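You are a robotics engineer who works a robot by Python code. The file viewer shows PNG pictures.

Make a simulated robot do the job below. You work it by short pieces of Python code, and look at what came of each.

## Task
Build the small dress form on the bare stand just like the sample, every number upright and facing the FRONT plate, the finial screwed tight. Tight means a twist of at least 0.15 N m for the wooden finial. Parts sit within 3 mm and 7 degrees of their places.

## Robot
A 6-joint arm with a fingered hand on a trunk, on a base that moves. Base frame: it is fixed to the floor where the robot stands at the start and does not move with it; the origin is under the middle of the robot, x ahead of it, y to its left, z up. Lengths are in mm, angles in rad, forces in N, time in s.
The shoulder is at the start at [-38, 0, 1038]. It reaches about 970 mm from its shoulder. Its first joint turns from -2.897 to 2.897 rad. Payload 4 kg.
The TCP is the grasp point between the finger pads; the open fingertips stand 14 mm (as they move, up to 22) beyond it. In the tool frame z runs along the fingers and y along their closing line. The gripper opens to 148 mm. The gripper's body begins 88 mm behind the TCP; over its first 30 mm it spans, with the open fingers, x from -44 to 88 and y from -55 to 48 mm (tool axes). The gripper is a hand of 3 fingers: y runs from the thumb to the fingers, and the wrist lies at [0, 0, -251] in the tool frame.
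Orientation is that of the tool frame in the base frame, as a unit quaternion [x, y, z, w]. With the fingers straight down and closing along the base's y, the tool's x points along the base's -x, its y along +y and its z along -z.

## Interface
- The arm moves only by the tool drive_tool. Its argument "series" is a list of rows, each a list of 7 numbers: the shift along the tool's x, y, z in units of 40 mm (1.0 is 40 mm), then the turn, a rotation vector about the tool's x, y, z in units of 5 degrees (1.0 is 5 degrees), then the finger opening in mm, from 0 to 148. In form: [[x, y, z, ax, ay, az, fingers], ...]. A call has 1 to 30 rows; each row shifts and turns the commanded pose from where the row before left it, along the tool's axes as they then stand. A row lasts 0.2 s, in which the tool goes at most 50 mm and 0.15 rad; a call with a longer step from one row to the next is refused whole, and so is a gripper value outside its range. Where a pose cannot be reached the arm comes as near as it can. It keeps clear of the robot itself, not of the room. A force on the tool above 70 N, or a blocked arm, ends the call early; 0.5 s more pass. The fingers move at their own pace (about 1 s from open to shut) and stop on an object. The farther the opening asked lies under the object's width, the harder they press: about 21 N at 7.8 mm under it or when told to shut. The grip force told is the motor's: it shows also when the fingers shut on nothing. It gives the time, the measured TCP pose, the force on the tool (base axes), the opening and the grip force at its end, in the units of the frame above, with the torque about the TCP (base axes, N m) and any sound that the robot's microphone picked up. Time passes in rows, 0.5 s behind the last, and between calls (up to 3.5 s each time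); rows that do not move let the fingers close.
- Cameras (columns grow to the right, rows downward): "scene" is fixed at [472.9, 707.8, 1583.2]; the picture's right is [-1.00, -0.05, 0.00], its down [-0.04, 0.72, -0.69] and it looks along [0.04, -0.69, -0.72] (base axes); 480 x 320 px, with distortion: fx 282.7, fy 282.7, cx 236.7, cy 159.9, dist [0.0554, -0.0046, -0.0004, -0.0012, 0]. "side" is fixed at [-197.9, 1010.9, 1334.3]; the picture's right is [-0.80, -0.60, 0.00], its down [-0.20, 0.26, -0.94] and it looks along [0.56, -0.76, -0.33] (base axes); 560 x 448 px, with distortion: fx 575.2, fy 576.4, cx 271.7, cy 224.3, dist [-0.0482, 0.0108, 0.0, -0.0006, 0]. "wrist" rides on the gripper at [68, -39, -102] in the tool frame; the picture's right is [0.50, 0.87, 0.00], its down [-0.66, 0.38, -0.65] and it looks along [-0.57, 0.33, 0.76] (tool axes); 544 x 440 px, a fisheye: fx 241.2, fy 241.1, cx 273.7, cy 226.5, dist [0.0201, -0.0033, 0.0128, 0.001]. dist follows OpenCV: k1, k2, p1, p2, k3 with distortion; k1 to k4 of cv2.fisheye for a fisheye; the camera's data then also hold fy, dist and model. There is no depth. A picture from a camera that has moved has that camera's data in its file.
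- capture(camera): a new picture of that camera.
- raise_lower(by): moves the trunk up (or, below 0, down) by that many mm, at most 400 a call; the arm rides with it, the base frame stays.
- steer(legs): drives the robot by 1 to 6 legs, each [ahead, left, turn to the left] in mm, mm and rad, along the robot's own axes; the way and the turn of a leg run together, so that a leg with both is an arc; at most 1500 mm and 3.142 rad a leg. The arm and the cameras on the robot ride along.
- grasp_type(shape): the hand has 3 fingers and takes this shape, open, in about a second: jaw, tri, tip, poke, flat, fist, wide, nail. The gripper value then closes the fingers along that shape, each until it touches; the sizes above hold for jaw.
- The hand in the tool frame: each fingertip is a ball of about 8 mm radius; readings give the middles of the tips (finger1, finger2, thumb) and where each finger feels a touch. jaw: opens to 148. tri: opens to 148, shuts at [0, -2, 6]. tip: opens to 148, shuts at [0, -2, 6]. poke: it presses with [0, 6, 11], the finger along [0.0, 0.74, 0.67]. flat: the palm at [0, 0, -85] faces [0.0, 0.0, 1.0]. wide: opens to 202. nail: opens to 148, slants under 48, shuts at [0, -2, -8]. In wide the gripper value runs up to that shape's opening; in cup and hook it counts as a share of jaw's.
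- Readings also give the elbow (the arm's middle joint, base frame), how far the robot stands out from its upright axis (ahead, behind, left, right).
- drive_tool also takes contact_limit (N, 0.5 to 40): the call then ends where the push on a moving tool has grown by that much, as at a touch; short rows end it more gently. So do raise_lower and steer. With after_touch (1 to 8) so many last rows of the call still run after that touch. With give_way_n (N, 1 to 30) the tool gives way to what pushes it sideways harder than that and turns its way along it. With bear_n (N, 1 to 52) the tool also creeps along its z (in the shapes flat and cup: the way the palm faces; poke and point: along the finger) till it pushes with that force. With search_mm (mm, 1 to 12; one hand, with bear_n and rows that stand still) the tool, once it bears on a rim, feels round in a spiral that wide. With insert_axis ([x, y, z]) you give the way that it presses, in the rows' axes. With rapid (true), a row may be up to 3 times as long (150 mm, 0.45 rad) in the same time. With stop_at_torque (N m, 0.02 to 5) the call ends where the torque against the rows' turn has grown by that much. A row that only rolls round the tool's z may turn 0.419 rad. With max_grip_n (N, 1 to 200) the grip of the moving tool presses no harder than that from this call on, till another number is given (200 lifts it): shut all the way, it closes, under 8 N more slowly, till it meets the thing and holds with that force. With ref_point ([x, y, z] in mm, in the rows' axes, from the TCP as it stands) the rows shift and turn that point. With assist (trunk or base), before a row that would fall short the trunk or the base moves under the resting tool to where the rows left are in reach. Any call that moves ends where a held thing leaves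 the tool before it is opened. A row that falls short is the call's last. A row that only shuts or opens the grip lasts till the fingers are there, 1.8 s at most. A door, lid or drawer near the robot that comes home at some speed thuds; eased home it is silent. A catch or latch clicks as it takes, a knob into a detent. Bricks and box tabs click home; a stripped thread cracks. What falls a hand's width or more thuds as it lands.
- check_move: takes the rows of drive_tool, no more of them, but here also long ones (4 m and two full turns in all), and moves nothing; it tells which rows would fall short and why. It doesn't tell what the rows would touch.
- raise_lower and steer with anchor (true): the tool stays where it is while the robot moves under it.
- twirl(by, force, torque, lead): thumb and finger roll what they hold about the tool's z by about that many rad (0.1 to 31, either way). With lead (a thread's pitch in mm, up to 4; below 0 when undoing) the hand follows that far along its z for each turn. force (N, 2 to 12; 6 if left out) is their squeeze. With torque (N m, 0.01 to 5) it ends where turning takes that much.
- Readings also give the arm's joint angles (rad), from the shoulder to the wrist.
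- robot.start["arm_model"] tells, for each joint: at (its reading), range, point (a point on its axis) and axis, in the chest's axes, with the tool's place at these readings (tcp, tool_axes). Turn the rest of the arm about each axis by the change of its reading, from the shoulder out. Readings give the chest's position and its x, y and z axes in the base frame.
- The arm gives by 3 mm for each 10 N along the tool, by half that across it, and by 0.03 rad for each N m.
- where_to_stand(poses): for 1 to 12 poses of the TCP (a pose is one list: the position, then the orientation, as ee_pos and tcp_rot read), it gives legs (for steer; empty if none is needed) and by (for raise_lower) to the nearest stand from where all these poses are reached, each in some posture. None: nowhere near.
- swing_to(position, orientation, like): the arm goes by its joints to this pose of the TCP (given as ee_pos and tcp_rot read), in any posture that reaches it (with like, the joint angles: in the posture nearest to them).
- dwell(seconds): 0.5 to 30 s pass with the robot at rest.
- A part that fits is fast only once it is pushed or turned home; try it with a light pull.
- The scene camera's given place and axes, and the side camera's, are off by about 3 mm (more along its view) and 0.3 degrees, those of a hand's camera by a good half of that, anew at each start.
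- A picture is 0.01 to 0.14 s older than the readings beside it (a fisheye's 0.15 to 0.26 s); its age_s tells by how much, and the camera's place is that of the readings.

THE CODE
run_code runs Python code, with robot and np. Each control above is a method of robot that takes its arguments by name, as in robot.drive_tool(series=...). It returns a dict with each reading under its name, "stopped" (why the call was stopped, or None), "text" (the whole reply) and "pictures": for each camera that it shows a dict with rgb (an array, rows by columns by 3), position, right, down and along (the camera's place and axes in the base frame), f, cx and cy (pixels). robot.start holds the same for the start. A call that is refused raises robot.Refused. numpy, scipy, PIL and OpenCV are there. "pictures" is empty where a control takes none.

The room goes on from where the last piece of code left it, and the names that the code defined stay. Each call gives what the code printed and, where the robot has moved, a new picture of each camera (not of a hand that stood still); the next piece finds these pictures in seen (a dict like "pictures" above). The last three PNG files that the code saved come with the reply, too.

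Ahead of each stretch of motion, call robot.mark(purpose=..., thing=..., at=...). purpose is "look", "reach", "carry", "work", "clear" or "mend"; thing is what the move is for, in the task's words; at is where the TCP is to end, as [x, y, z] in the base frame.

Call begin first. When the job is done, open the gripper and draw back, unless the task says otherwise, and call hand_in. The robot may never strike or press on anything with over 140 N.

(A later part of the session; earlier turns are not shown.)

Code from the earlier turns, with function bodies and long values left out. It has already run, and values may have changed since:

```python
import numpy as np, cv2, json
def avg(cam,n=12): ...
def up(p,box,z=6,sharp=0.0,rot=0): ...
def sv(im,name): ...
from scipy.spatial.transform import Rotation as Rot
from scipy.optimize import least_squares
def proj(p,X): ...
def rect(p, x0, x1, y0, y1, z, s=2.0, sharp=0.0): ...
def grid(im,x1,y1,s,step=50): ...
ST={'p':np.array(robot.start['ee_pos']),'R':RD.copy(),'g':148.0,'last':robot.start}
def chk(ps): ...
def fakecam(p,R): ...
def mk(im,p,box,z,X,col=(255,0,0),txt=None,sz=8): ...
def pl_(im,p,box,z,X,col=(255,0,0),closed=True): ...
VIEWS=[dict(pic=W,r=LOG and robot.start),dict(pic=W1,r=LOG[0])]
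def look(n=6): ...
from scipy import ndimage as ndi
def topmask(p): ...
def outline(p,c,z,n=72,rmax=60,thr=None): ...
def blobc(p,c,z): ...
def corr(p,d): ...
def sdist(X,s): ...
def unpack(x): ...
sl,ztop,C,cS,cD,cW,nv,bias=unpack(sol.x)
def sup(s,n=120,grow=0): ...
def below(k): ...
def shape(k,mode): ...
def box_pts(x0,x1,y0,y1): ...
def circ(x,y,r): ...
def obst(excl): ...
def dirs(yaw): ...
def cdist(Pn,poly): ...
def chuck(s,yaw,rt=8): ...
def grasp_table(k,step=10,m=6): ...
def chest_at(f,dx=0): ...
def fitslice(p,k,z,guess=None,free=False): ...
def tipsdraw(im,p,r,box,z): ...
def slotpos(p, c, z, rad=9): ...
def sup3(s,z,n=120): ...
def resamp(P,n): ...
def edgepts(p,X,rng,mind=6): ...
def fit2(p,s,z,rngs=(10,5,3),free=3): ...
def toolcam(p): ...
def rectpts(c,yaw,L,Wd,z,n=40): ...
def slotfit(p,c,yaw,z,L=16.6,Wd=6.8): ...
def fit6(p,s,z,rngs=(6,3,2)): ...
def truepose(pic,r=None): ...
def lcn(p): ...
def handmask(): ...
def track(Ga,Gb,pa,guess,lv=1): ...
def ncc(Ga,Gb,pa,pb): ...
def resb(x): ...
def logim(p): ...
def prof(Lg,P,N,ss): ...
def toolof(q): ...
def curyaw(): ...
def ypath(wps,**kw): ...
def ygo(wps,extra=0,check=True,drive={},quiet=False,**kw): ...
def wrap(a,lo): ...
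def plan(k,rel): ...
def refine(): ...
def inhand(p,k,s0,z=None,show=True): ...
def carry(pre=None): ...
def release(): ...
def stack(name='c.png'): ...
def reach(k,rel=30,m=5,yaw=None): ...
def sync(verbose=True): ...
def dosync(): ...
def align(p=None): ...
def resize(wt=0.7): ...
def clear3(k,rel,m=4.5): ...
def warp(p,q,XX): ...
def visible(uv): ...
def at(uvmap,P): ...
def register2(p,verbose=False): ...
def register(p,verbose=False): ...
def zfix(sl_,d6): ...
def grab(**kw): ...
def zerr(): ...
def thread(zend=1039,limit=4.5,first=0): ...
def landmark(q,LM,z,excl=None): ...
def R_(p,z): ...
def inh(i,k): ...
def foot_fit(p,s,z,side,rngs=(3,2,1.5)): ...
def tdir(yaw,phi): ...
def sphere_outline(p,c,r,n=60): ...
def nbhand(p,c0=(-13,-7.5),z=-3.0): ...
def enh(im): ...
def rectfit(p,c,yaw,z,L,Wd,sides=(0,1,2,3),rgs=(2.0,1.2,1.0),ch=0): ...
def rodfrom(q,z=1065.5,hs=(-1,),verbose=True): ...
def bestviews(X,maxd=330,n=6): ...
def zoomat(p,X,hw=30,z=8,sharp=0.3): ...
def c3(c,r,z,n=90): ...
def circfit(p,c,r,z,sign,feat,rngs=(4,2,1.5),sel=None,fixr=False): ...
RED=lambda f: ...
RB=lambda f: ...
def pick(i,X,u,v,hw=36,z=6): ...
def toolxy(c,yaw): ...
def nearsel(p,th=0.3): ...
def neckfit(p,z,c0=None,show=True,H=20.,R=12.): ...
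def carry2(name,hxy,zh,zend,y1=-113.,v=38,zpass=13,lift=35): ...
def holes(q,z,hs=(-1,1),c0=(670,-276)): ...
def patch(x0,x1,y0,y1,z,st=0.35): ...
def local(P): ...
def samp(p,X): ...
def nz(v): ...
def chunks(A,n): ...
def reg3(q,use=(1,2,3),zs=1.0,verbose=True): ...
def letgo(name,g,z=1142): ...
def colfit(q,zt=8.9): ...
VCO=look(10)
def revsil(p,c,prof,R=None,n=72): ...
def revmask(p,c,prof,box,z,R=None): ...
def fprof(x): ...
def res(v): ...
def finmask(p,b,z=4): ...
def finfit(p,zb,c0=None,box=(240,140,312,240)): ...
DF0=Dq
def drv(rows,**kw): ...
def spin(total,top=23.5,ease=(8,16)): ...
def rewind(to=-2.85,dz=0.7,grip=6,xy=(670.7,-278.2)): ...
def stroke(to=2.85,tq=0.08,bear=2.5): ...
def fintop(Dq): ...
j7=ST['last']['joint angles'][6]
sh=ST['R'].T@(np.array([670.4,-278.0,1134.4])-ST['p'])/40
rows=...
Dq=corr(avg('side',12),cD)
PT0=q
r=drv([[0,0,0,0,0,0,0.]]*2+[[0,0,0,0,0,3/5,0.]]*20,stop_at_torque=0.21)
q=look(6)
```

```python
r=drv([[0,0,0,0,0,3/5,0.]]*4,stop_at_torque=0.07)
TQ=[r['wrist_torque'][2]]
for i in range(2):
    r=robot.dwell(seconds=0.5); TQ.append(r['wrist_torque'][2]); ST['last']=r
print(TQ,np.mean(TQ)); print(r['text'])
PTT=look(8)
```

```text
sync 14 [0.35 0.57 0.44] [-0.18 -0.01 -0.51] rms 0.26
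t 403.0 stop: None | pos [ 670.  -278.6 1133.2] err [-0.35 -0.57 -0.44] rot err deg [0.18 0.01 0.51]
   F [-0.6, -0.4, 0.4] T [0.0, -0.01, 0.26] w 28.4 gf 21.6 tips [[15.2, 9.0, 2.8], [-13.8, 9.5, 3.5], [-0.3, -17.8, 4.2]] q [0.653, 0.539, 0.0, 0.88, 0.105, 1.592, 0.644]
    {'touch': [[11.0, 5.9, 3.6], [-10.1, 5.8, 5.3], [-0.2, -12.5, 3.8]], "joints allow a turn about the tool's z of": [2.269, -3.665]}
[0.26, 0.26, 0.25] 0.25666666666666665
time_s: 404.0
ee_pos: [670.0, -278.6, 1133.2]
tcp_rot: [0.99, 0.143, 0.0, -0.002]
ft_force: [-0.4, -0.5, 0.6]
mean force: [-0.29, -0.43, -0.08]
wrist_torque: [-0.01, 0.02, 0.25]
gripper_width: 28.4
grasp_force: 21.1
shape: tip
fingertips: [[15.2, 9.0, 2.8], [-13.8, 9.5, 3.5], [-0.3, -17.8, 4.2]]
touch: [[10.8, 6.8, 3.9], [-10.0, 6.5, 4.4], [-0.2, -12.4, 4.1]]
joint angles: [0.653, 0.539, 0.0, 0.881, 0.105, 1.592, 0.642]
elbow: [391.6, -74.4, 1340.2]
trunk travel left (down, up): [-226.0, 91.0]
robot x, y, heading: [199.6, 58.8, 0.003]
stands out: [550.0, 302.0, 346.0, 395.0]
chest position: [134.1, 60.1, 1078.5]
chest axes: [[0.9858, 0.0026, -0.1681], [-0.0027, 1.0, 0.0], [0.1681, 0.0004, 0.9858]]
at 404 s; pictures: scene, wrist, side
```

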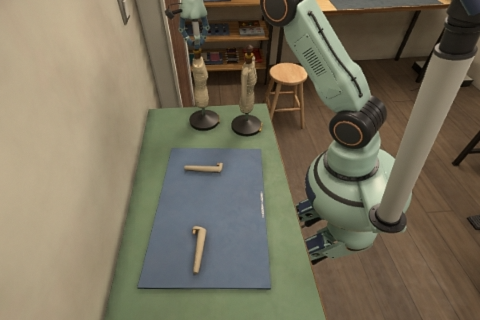

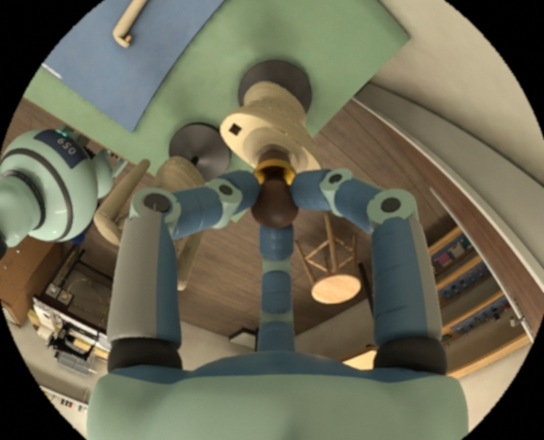

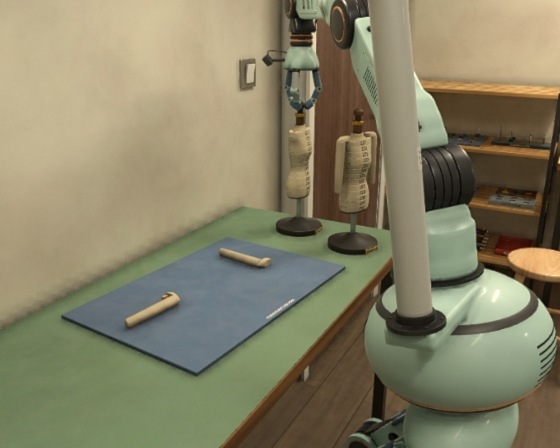

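```python
for nm,X,fn in (('B',[635,20,800],'a.png'),('A',[603,335,800],'b.png')):
    L=[]
    for i,v in enumerate(VIEWS):
        p=v['pic']; ax=np.array([1,0,0]) if nm=='B' else np.array([0,1,0])
        pts=np.array(X)+np.outer(np.linspace(-70,70,15),ax); uv=proj(p,pts); ok=(uv[:,0]>5)&(uv[:,0]<539)&(uv[:,1]>3)&(uv[:,1]<350)&(np.hypot(uv[:,0]-274,uv[:,1]-226)<280)
        d=np.linalg.norm(p['position']-X)
        if d<300 and ok.all(): L.append((round(-visible(uv).mean(),2),round(d),i))
    L.sort(); print(nm,[(a,d,i,VIEWS[i]['pic']['position'].round().tolist()) for a,d,i in L[:12]])
    ims=[]
    for a,d,i in L[:12]:
        p=VIEWS[i]['pic']
        im=rect(p,550,720,-20,45,801,3.6) if nm=='B' else np.ascontiguousarray(rect(p,575,640,250,420,801,3.6).transpose(1,0,2))
        im=np.ascontiguousarray(im); cv2.putText(im,str(i),(4,18),0,0.6,(255,255,255),2); ims.append(im)
    while len(ims)<12: ims.append(np.zeros_like(ims[0]))
    sv(np.concatenate([np.concatenate(ims[:6],1),np.concatenate(ims[6:],1)],0),fn)
```

```text
B [(np.float64(-0.8), 265, 5, [440.0, -80.0, 950.0]), (np.float64(-0.73), 265, 6, [440.0, -80.0, 950.0]), (np.float64(-0.73), 266, 4, [439.0, -81.0, 949.0]), (np.float64(-0.67), 270, 7, [404.0, -54.0, 919.0]), (np.float64(-0.67), 289, 21, [465.0, 228.0, 907.0]), (np.float64(-0.67), 295, 20, [468.0, 225.0, 931.0]), (np.float64(-0.53), 200, 40, [752.0, -100.0, 908.0]), (np.float64(-0.53), 237, 51, [728.0, 194.0, 931.0]), (np.float64(-0.47), 192, 96, [698.0, 129.0, 945.0]), (np.float64(-0.47), 197, 87, [620.0, 176.0, 918.0]), (np.float64(-0.47), 198, 92, [620.0, 175.0, 923.0]), (np.float64(-0.47), 201, 88, [621.0, 177.0, 925.0])]
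A [(np.float64(-0.93), 267, 23, [604.0, 102.0, 930.0]), (np.float64(-0.8), 259, 24, [603.0, 99.0, 908.0]), (np.float64(-0.67), 216, 65, [772.0, 418.0, 906.0]), (np.float64(-0.67), 229, 64, [771.0, 417.0, 931.0]), (np.float64(-0.67), 295, 78, [372.0, 460.0, 933.0]), (np.float64(-0.6), 208, 57, [435.0, 392.0, 907.0]), (np.float64(-0.53), 221, 56, [433.0, 389.0, 930.0]), (np.float64(-0.47), 198, 61, [445.0, 285.0, 908.0]), (np.float64(-0.27), 187, 27, [684.0, 229.0, 931.0]), (np.float64(-0.2), 174, 28, [686.0, 226.0, 907.0]), (np.float64(-0.13), 210, 60, [448.0, 282.0, 930.0]), (np.float64(-0.13), 263, 35, [407.0, 216.0, 929.0])]
at 404 s; pictures: a.png, b.png
```

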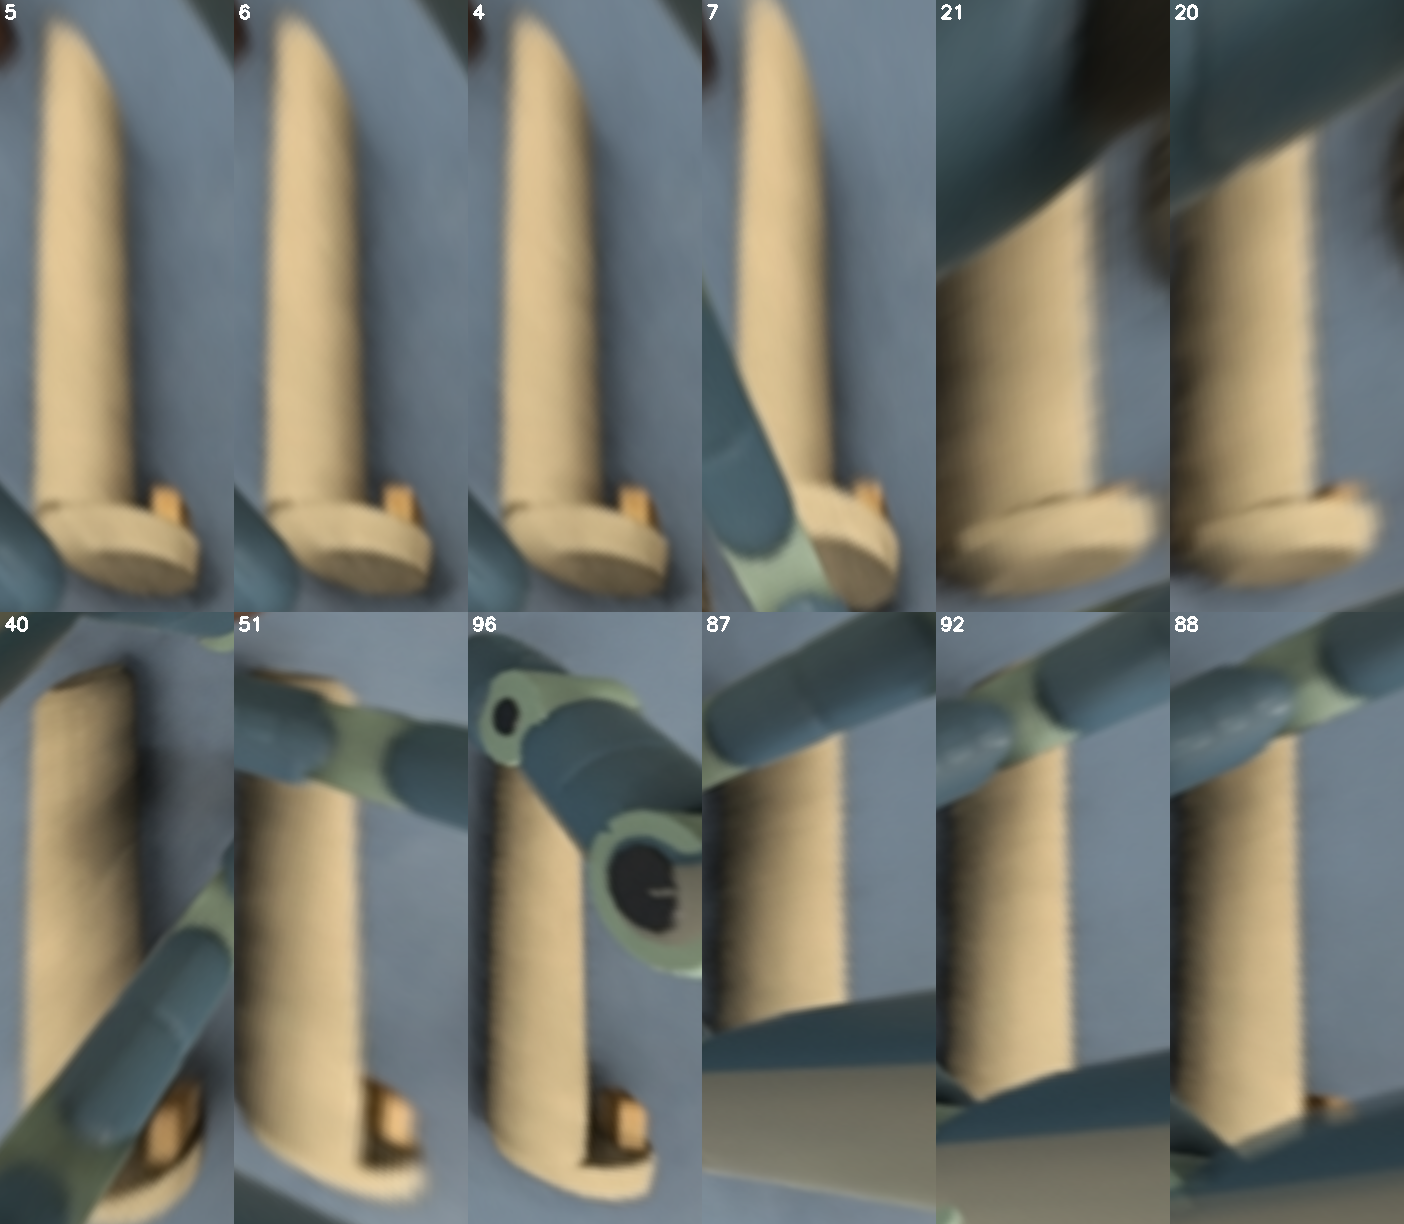

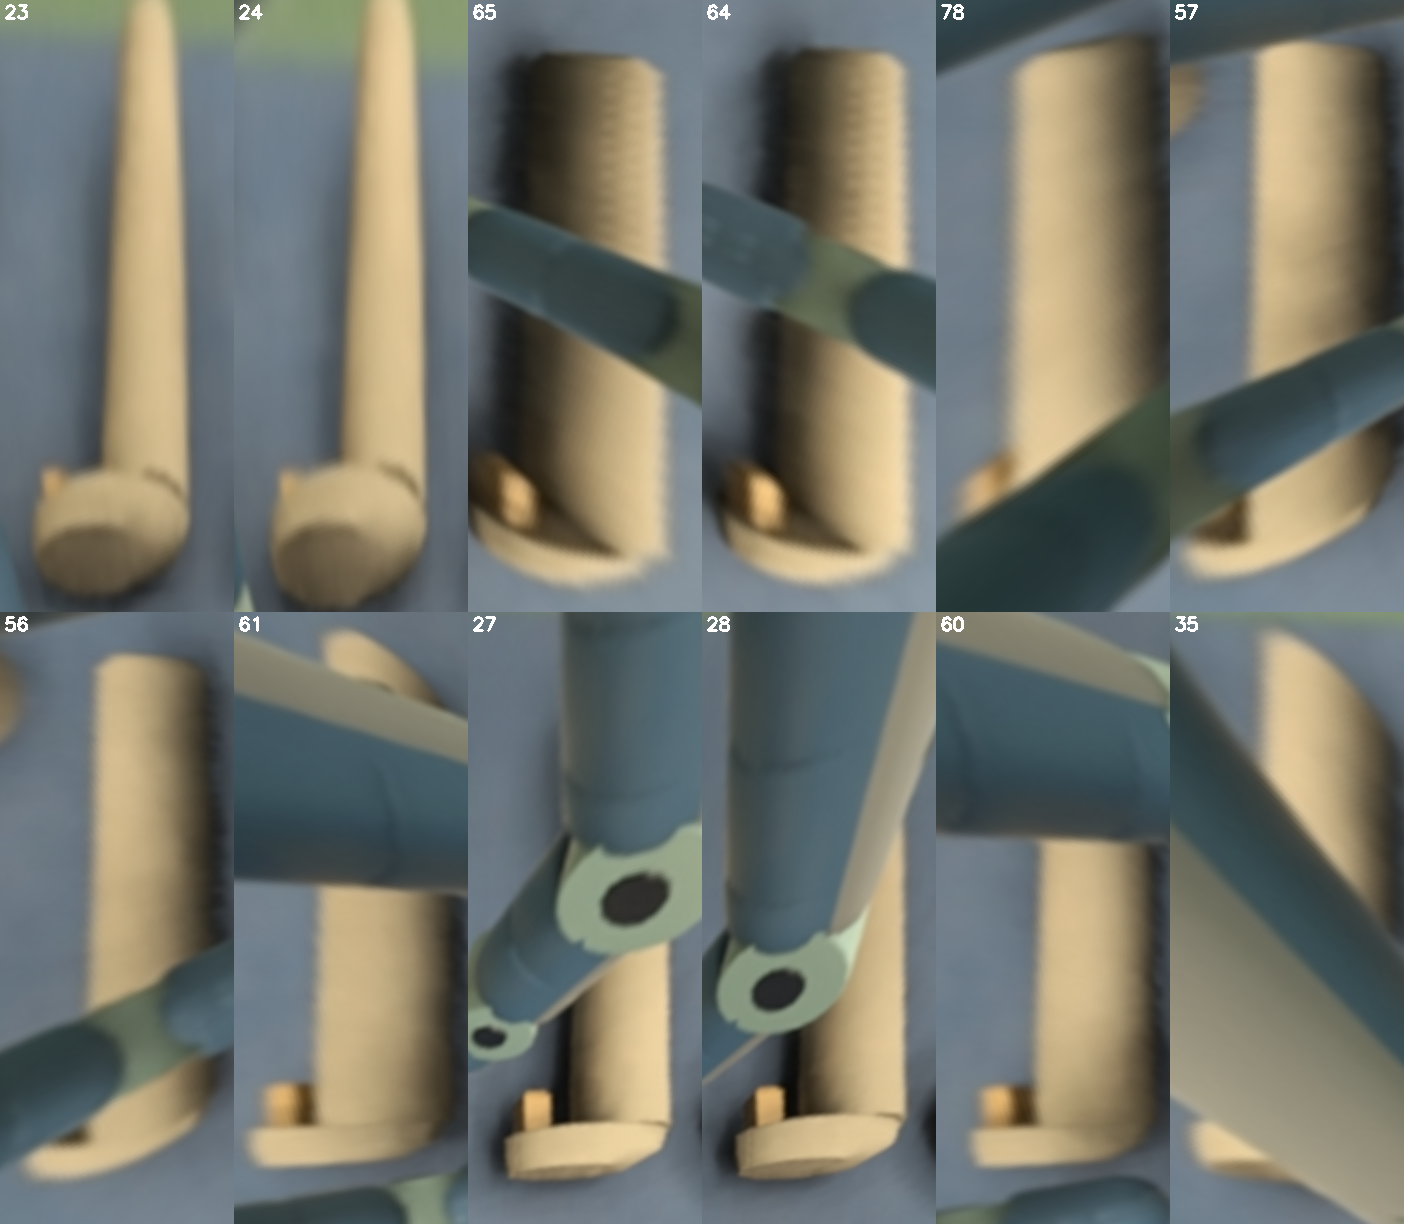

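```python
ims=[zoomat(VIEWS[i]['pic'],X_,32,7)[0] for i,X_ in ((40,[706,21,799]),(39,[706,21,799]),(78,[600,405,799]),(56,[600,405,799]),(96,[575,10,801]),(97,[575,10,801]),(27,[610,275,801]),(28,[610,275,801]))]
sv(np.concatenate([np.concatenate(ims[:4],1),np.concatenate(ims[4:],1)],0),'a.png')
sv(up(VCO,(0,20,180,200),7,0.3),'b.png')
Dq=corr(avg('side',16),cD); sv(up(Dq,(325,100,390,215),10,0.4),'c.png')
```

```text
at 404 s; pictures: a.png, b.png, c.png
```

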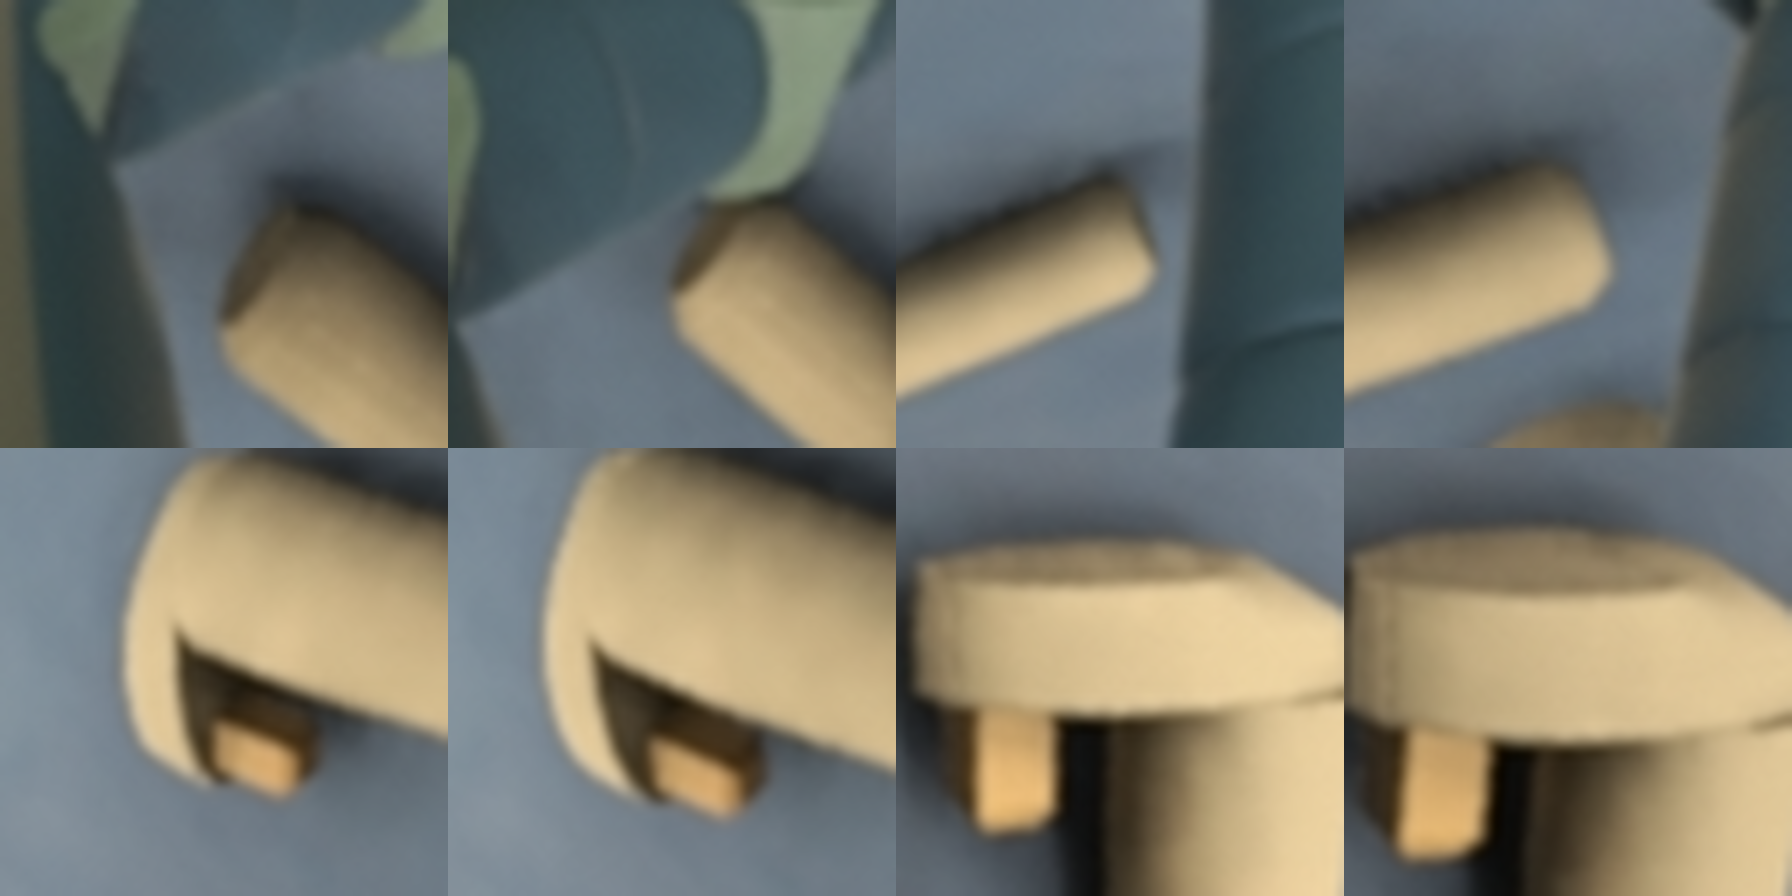

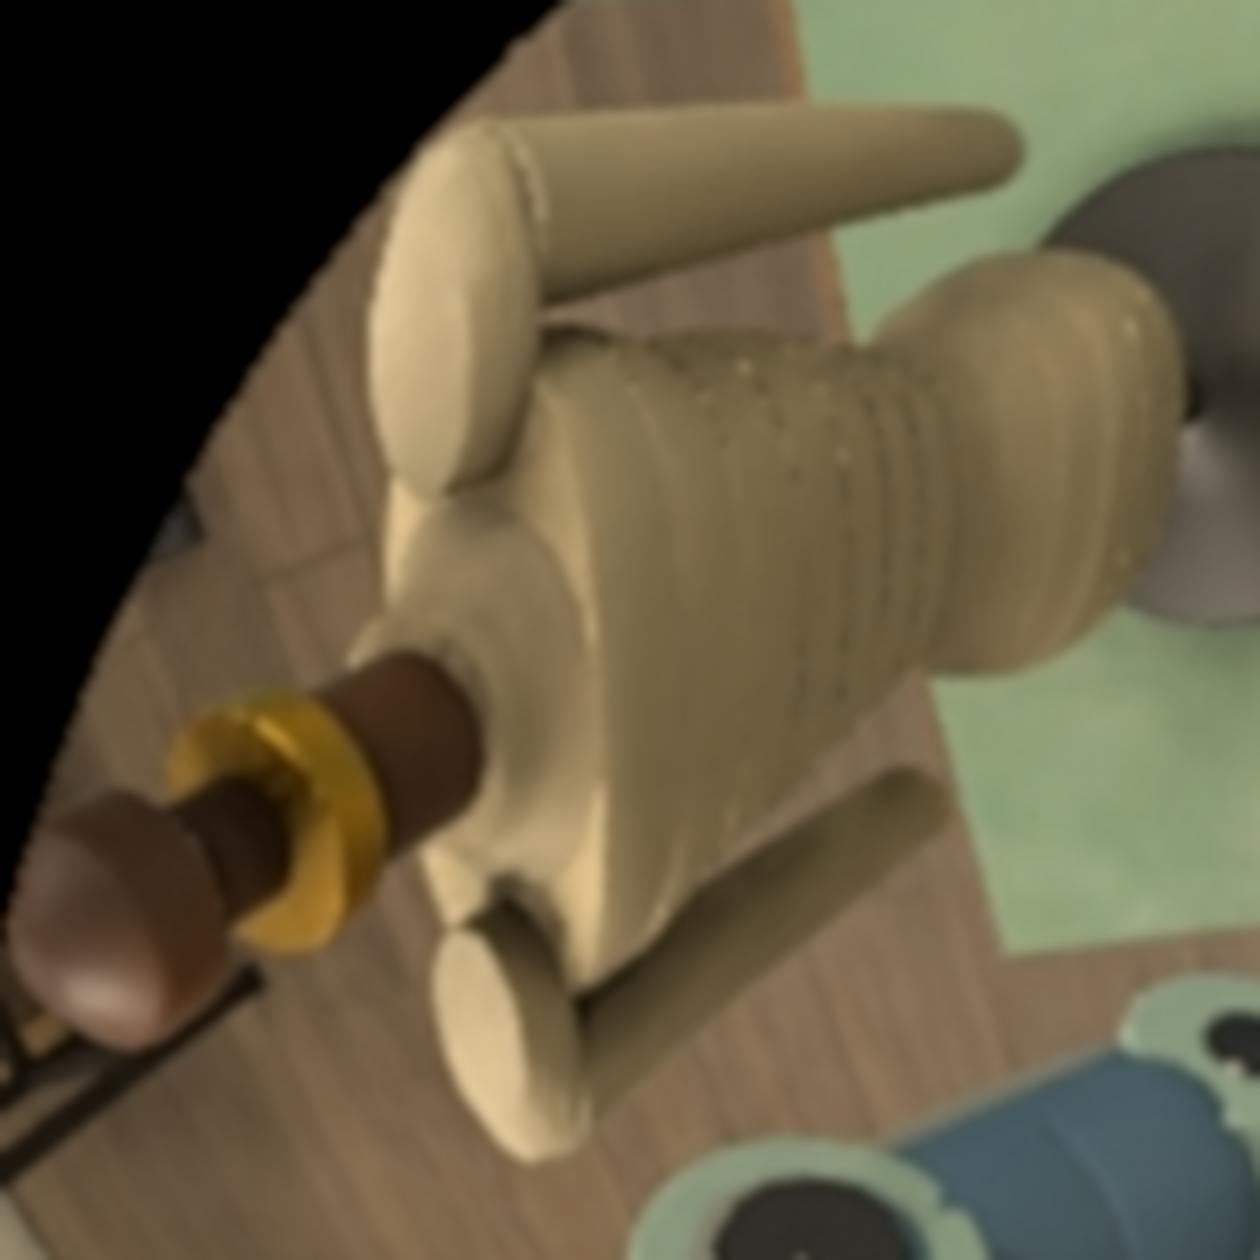

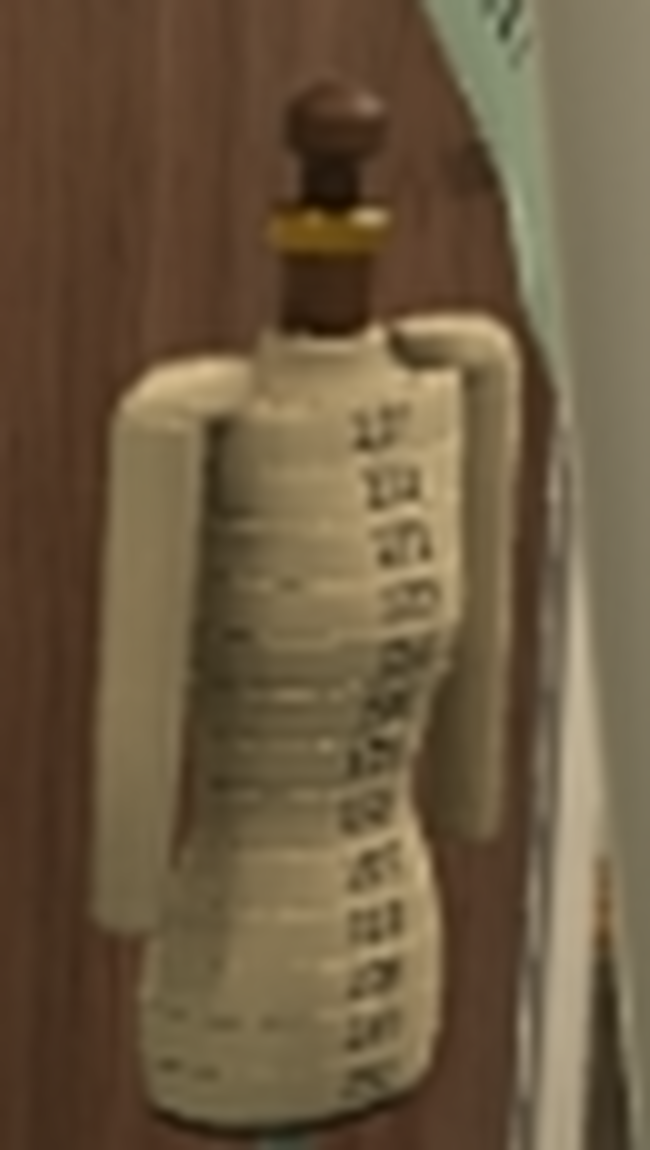

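```python
AN=['c0','a0','b0','cm','am','bm','c1','a1','b1','a2','b2','L','ch','cc','A','B','h2','ct','At','Bt','pp','Lp','h1']
AP=dict(c0=24,a0=12.3,b0=12.3,cm=24.5,am=11.5,bm=11.5,c1=25,a1=9.5,b1=9.5,a2=7,b2=7,L=130,ch=4,cc=14.5,A=22,B=12,h2=12,ct=9,At=16,Bt=10,pp=3.3,Lp=11,h1=4)
_t=np.linspace(0,2*np.pi,32,endpoint=False)
def ring(c,a,b,w): return np.stack([c+a*np.cos(_t),b*np.sin(_t),np.full(len(_t),w)],-1)
def armpieces(P):
    r0=ring(P['c0'],P['a0'],P['b0'],0); rm=ring(P['cm'],P['am'],P['bm'],-P['L']/2); r1=ring(P['c1'],P['a1'],P['b1'],-P['L']+P['ch']); r2=ring(P['c1'],P['a2'],P['b2'],-P['L'])
    cap=np.r_[ring(P['cc'],P['A'],P['B'],0),ring(P['cc'],P['A'],P['B'],P['h1']),ring(P['ct'],P['At'],P['Bt'],P['h2'])]
    sq=np.array([[1,1],[1,-1],[-1,-1],[-1,1.]]); peg=np.r_[np.c_[sq*P['pp'],np.zeros(4)],np.c_[sq*P['pp'],np.full(4,-P['Lp']+1)],np.c_[sq*(P['pp']-.8),np.full(4,-P['Lp'])]]
    return [np.r_[r0,rm],np.r_[rm,r1,r2],cap,peg]
def silsamples(p,pcs,o,R,step=3.):
    UV=[proj(p,X@R.T+o) for X in pcs]; HI=[cv2.convexHull(u.astype(np.float32),returnPoints=False)[:,0] for u in UV]
    off=np.r_[0,np.cumsum([len(X) for X in pcs])]; allX=np.concatenate(pcs); I=[]
    # work in a pinhole picture aimed at the part so that straight edges stay straight
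    d=o+R@np.array([20,0,-50])-p['position']; d/=np.linalg.norm(d); e1=np.cross(d,[.31,.52,.8]); e1/=np.linalg.norm(e1); e2=np.cross(d,e1)
    def pin(X): Y=X@R.T+o-p['position']; return (np.stack([Y@e1,Y@e2],-1)/(Y@d)[:,None]*240).astype(np.float32)
    PV=[pin(X) for X in pcs]; HI=[cv2.convexHull(u,returnPoints=False)[:,0] for u in PV]
    for k,(u,h) in enumerate(zip(PV,HI)):
        acc=step/2
        for a,b in zip(h,np.roll(h,-1)):
            Ln=np.linalg.norm(UV[k][a]-UV[k][b])
            while acc<Ln:
                t=acc/Ln; acc+=step if k<3 else step/2; q=pin(((1-t)*pcs[k][a]+t*pcs[k][b])[None])[0]
                if all(cv2.pointPolygonTest(PV[j][HI[j]],(float(q[0]),float(q[1])),True)<(-1.5 if (j>=2 or k>=2) else 0.05) for j in range(len(pcs)) if j!=k): I.append((off[k]+a,off[k]+b,t,k))
            acc-=Ln
    I=np.array(I); a,b,t,k=I[:,0].astype(int),I[:,1].astype(int),I[:,2:3],I[:,3].astype(int)
    X=(1-t)*allX[a]+t*allX[b]; uv=proj(p,X@R.T+o); tn=proj(p,(X+1e-3*(allX[b]-allX[a]))@R.T+o)-uv; tn/=np.linalg.norm(tn,axis=1,keepdims=True); n=np.stack([tn[:,1],-tn[:,0]],-1)
    cen=np.array([proj(p,(np.r_[pcs[j].mean(0)[:2],x[2] if j<2 else pcs[j].mean(0)[2]])@R.T+o) for j,x in zip(k,X)]); s=np.sign(np.median(((uv-cen)*n).sum(1))); n*=s
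    return a,b,t,k,uv,n
def woodedge(p,uv,n,rg):
    f=p['f32']; ss=np.arange(-rg-3,rg+3.01,.2); Q=uv[:,None]+n[:,None]*ss[None,:,None]
    C=np.stack([ndi.map_coordinates(f[...,c],[Q[...,1],Q[...,0]],order=1,mode='nearest') for c in range(3)],-1)
    g=-ndi.gaussian_filter1d(C[...,0]-0.6*C[...,2],3,axis=1,order=1)*5; rb=(C[...,0]-C[...,2])/(C.sum(-1)/3+10)
    ok2=np.zeros(g.shape,bool); ok2[:,12:-12]=(rb[:,:-24]>0.2)&(rb[:,24:]<0.02)&(rb[:,24:]>-0.36); g=g*ok2; j=g.argmax(1); i=np.arange(len(j)); j=np.clip(j,13,len(ss)-14)
    ok=(g[i,j]>7)&(g[i,j-1]>0)&(g[i,j+1]>0)&(uv[:,1]>4)&(np.hypot(uv[:,0]-274,uv[:,1]-226)<275)
    return uv+n*ss[j][:,None],ok
def lying(x):
    """x: peg root (x,y,z), heading of the cap, pitch, roll"""
    w=np.array([np.cos(np.radians(x[3])),np.sin(np.radians(x[3])),0]); v=np.array([0,0,-1.]); u=np.cross(v,w)
    return np.array(x[:3]),np.stack([u,v,w],1)@Rot.from_euler('xz',[x[4],x[5]],degrees=True).as_matrix()
def drawarm(im,p,b,z,P,o,R,col=(255,0,0)):
    a,b_,t,k,uv,n=silsamples(p,armpieces(P),o,R,0.7)
    for q in (uv-np.array(b[:2])+.5)*z-.5: cv2.circle(im,(int(q[0]*16),int(q[1]*16)),12,col,-1,cv2.LINE_AA,4)
def armview(p,P,o,R,z=4,size=(620,450)):
    uv=proj(p,o+R@np.array([18,0,-58])); b=(int(uv[0])-size[0]//(2*z),int(uv[1])-size[1]//(2*z)); b=b+(b[0]+size[0]//z,b[1]+size[1]//z)
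    im=up({'f32':np.pad(p['f32'],((200,200),(200,200),(0,0)))},tuple(v+200 for v in b),z,0.3); drawarm(im,p,b,z,P,o,R); return im
XA=np.array([623.5,275,801,-90,0,0.]); XB=np.array([574,-3,801,180,0,0.])
VA=[23,24,65,64,78,57,56,61,27,28,60]; VB=[5,7,40,51,96,97,92,69,70,39,20]
ims=[armview(VIEWS[i]['pic'],AP,*lying(XA),z=3) for i in (27,64,56)]+[armview(VIEWS[i]['pic'],AP,*lying(XB),z=3) for i in (96,69,40)]
sv(np.concatenate([np.concatenate(ims[:3],1),np.concatenate(ims[3:],1)],0),'a.png')
```

```text
at 404 s; pictures: a.png
```

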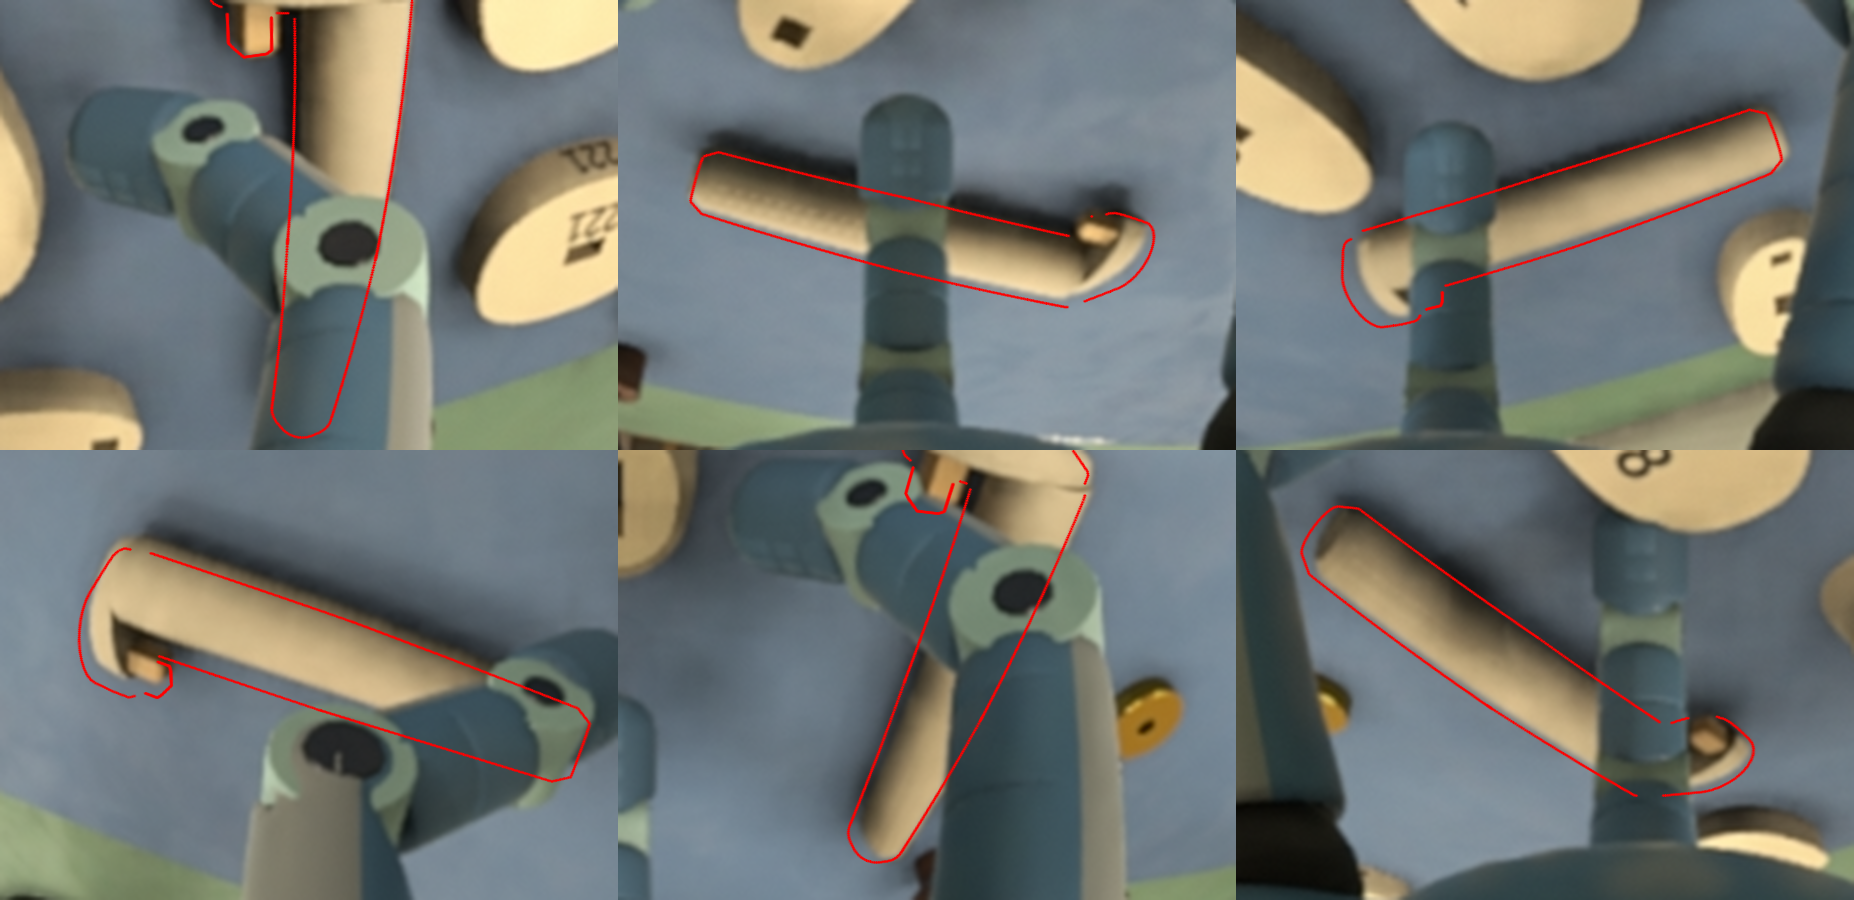

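```python
views=[(i,0) for i in VA]+[(i,1) for i in VB]
th0=np.r_[[AP[k] for k in AN],XA,XB,np.zeros(3*len(views))]; th=th0.copy(); nA=len(AN)
sig=np.r_[np.full(nA,2.5),np.tile([5,5,5,5,5,8],2),np.full(3*len(views),1.0)]
def unpack(th): return dict(zip(AN,th[:nA])),[lying(th[nA:nA+6]),lying(th[nA+6:nA+12])],th[nA+12:].reshape(-1,3)
for rg in (6,4,3,2,1.5):
    P_,PS,D_=unpack(th); obs=[]
    for (i,j),d in zip(views,D_):
        p=VIEWS[i]['pic']; o,R_=PS[j]; a,b,t,k,uv,n=silsamples(p,armpieces(P_),o+d,R_); e,ok=woodedge(p,uv,n,rg); obs.append((p,j,a[ok],b[ok],t[ok],e[ok],n[ok]))
    def f(th):
        P_,PS,D_=unpack(th); pcs=armpieces(P_); X=np.concatenate(pcs); out=[]
        for (p,j,a,b,t,e,n),d in zip(obs,D_):
            o,R_=PS[j]; out.append(((proj(p,((1-t)*X[a]+t*X[b])@R_.T+o+d)-e)*n).sum(1)/0.5)
        low=[[((x@R_.T+o)[:,2].min()-789.2)/0.5 for x in (np.r_[pcs[0][:32],pcs[2]],pcs[1][32:])] for o,R_ in PS]
        return np.concatenate(out+[np.ravel(low),(th-th0)/sig])
    nd=sum(len(o[2]) for o in obs)
    def rho(z): 
        r=np.stack([z,np.ones_like(z),np.zeros_like(z)]); r[0,:nd]=np.log1p(z[:nd]); r[1,:nd]=1/(1+z[:nd]); r[2,:nd]=-1/(1+z[:nd])**2; return r
    so=least_squares(f,th,loss=rho,max_nfev=12); th=so.x; print(rg,nd,np.median(np.abs(so.fun[:nd]))*0.5)
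AP2,PS,D_=unpack(th); print({k:round(v,2) for k,v in AP2.items()}); print(th[nA:nA+6],th[nA+6:nA+12]); print(np.abs(D_).max(),so.fun[nd:nd+4]*.5)
def av(i): k=[v[0] for v in views].index(i); o,R_=PS[views[k][1]]; return armview(VIEWS[i]['pic'],AP2,o+D_[k],R_,z=3)
ims=[av(i) for i in (23,64,56,96,5,40)]
sv(np.concatenate([np.concatenate(ims[:3],1),np.concatenate(ims[3:],1)],0),'a.png')
ims=[]
for i in (27,28,60,96,69,5):
    k=[v[0] for v in views].index(i); o,R_=PS[views[k][1]]; p=VIEWS[i]['pic']; im,b=zoomat(p,o+R_@[12,0,0],42,7); drawarm(im,p,b,7,AP2,o+D_[k],R_); ims.append(im)
sv(np.concatenate([np.concatenate(ims[:3],1),np.concatenate(ims[3:],1)],0),'b.png')
```

```text
6 1553 0.18934653458751688
4 1520 0.12865962770660364
3 1521 0.12673339461658856
2 1515 0.16294559108002243
1.5 1527 0.10932210315891137
{'c0': np.float64(23.59), 'a0': np.float64(12.45), 'b0': np.float64(10.13), 'cm': np.float64(26.61), 'am': np.float64(10.51), 'bm': np.float64(9.8), 'c1': np.float64(28.63), 'a1': np.float64(7.68), 'b1': np.float64(9.92), 'a2': np.float64(4.68), 'b2': np.float64(7.63), 'L': np.float64(128.67), 'ch': np.float64(4.0), 'cc': np.float64(13.56), 'A': np.float64(20.92), 'B': np.float64(10.29), 'h2': np.float64(10.0), 'ct': np.float64(8.73), 'At': np.float64(15.68), 'Bt': np.float64(7.96), 'pp': np.float64(3.63), 'Lp': np.float64(11.39), 'h1': np.float64(4.66)}
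[623.48 276.2  799.19 -91.85  -0.2    0.01] [572.11  -0.76 798.92 177.85  -0.09  -0.69]
2.018814074908533 [-0.33  0.49 -0.42  0.35]
at 404 s; pictures: a.png, b.png
```

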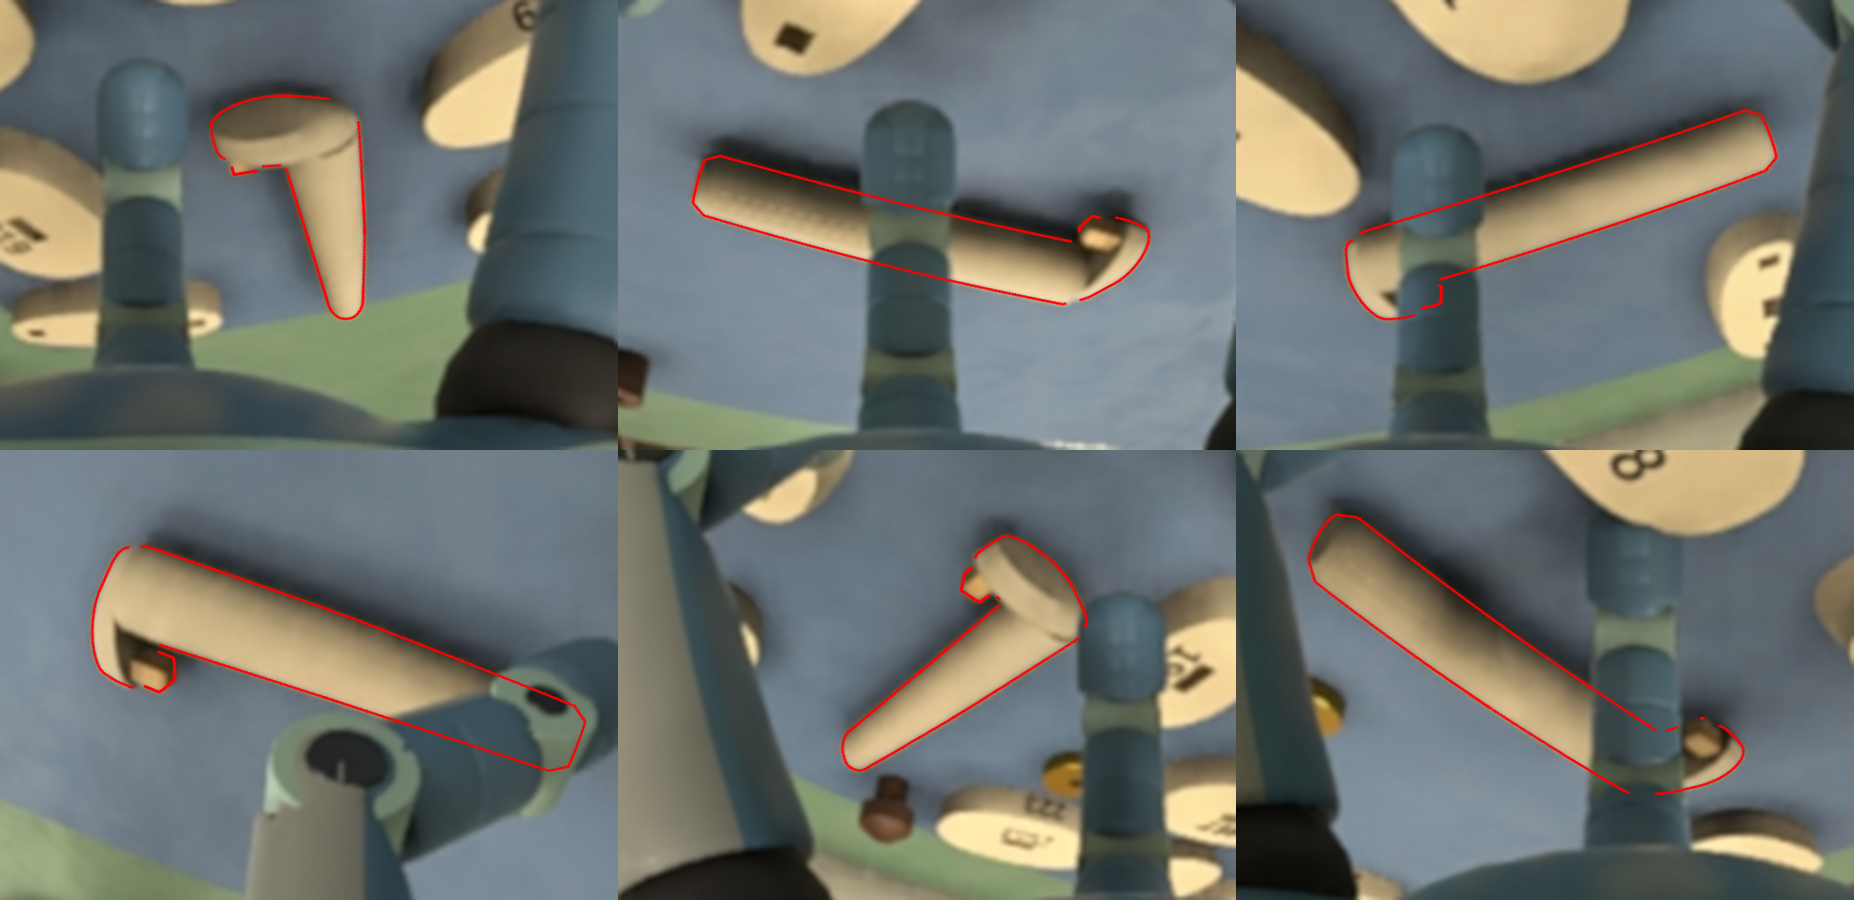

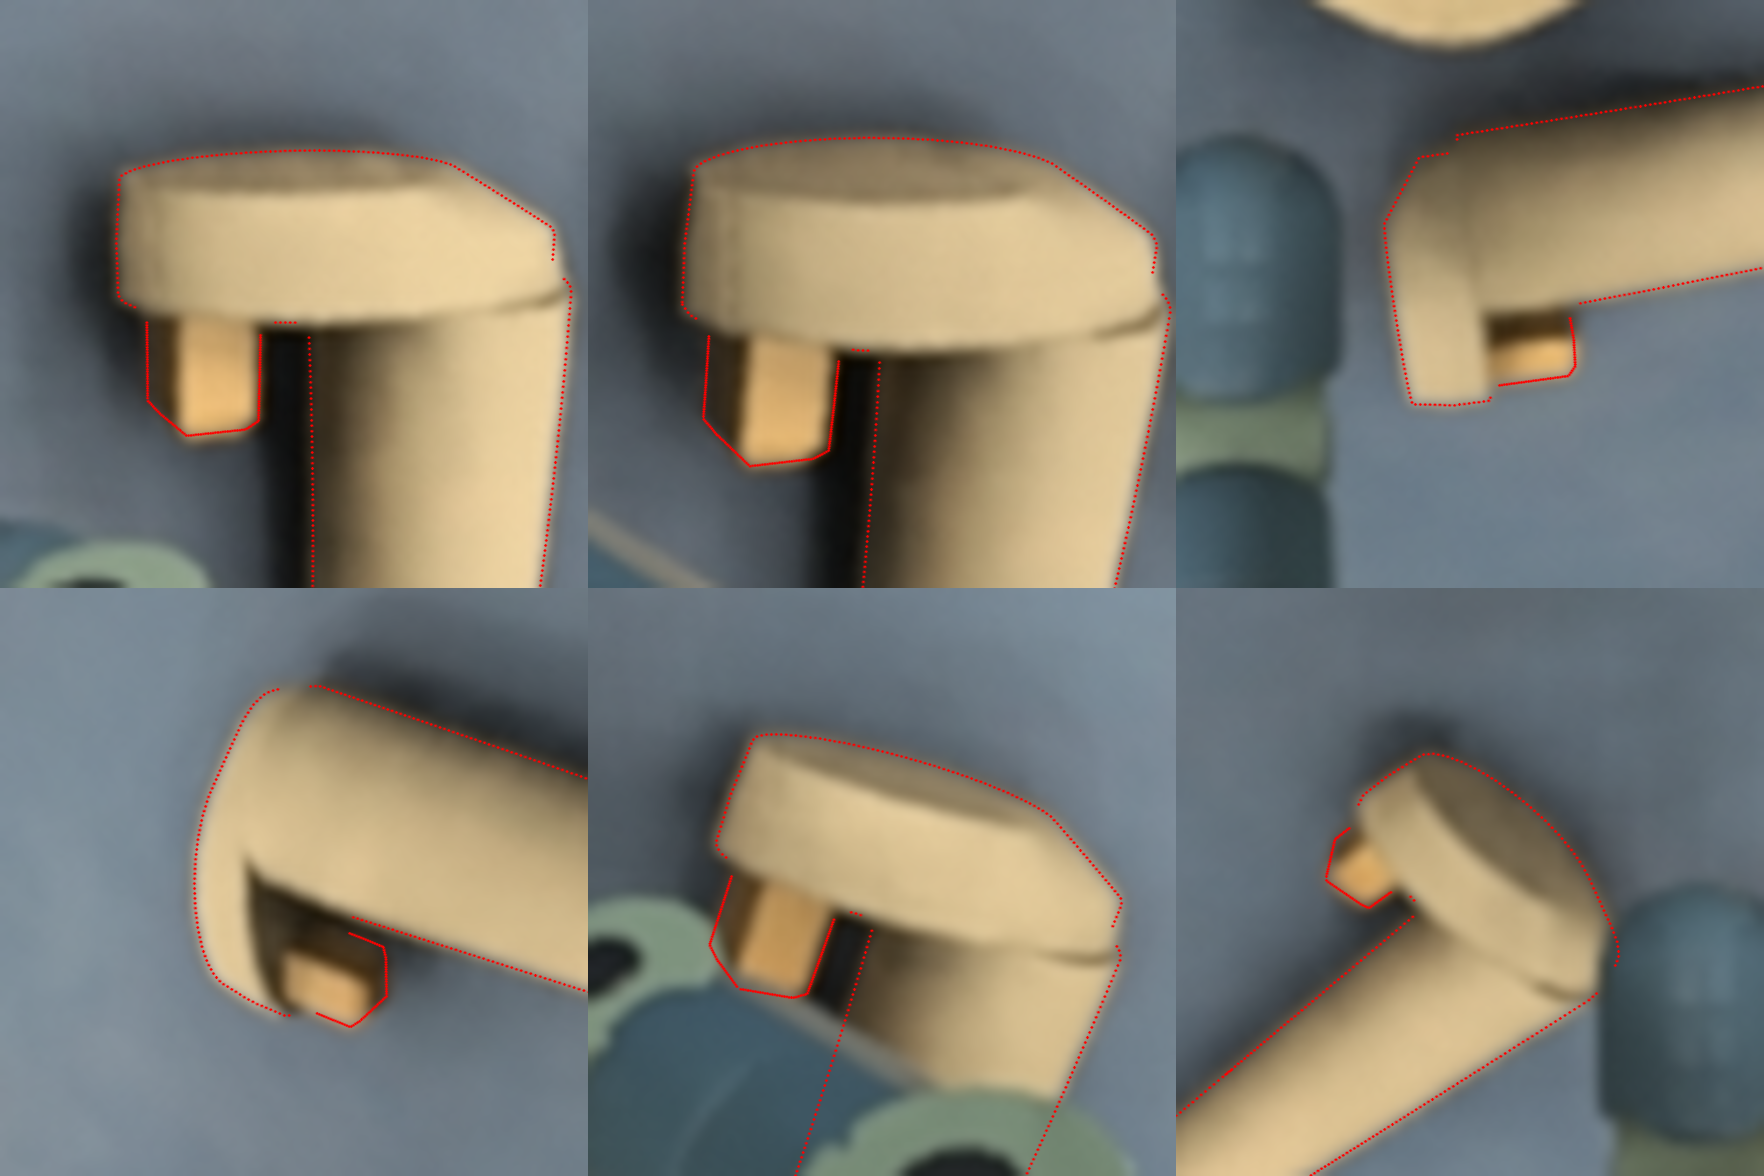

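```python
AP=AP2; XA=th[nA:nA+6].copy(); XB=th[nA+6:nA+12].copy()
# centre of mass of the fitted shape
from scipy.spatial import ConvexHull
def volcom(X):
    h=ConvexHull(X); c=X.mean(0); V=0; C=np.zeros(3)
    for s in h.simplices: v=abs(np.linalg.det(X[s]-c))/6; V+=v; C+=v*(X[s].sum(0)+c)/4
    return V,C/V
vc=[volcom(X) for X in armpieces(AP)]; COM=sum(v*c for v,c in vc)/sum(v for v,c in vc); print('volume',sum(v for v,c in vc),'com',COM)
Sq=corr(avg('scene',12),cS); Dq=corr(avg('side',12),cD)
a=grid(rect(Sq,-100,1000,-600,800,783,1.0),1000,800,1.0,100); sv(a,'a.png')
sv(grid(rect(VCO,200,1000,-800,0,783,1.3),1000,0,1.3,100),'b.png')
sv(grid(rect(Sq,-600,900,-1500,500,0,0.7),900,500,0.7,200),'c.png')
```

```text
volume 47165.80672630098 com [ 24.12   0.   -49.9 ]
at 404 s; pictures: a.png, b.png, c.png
```

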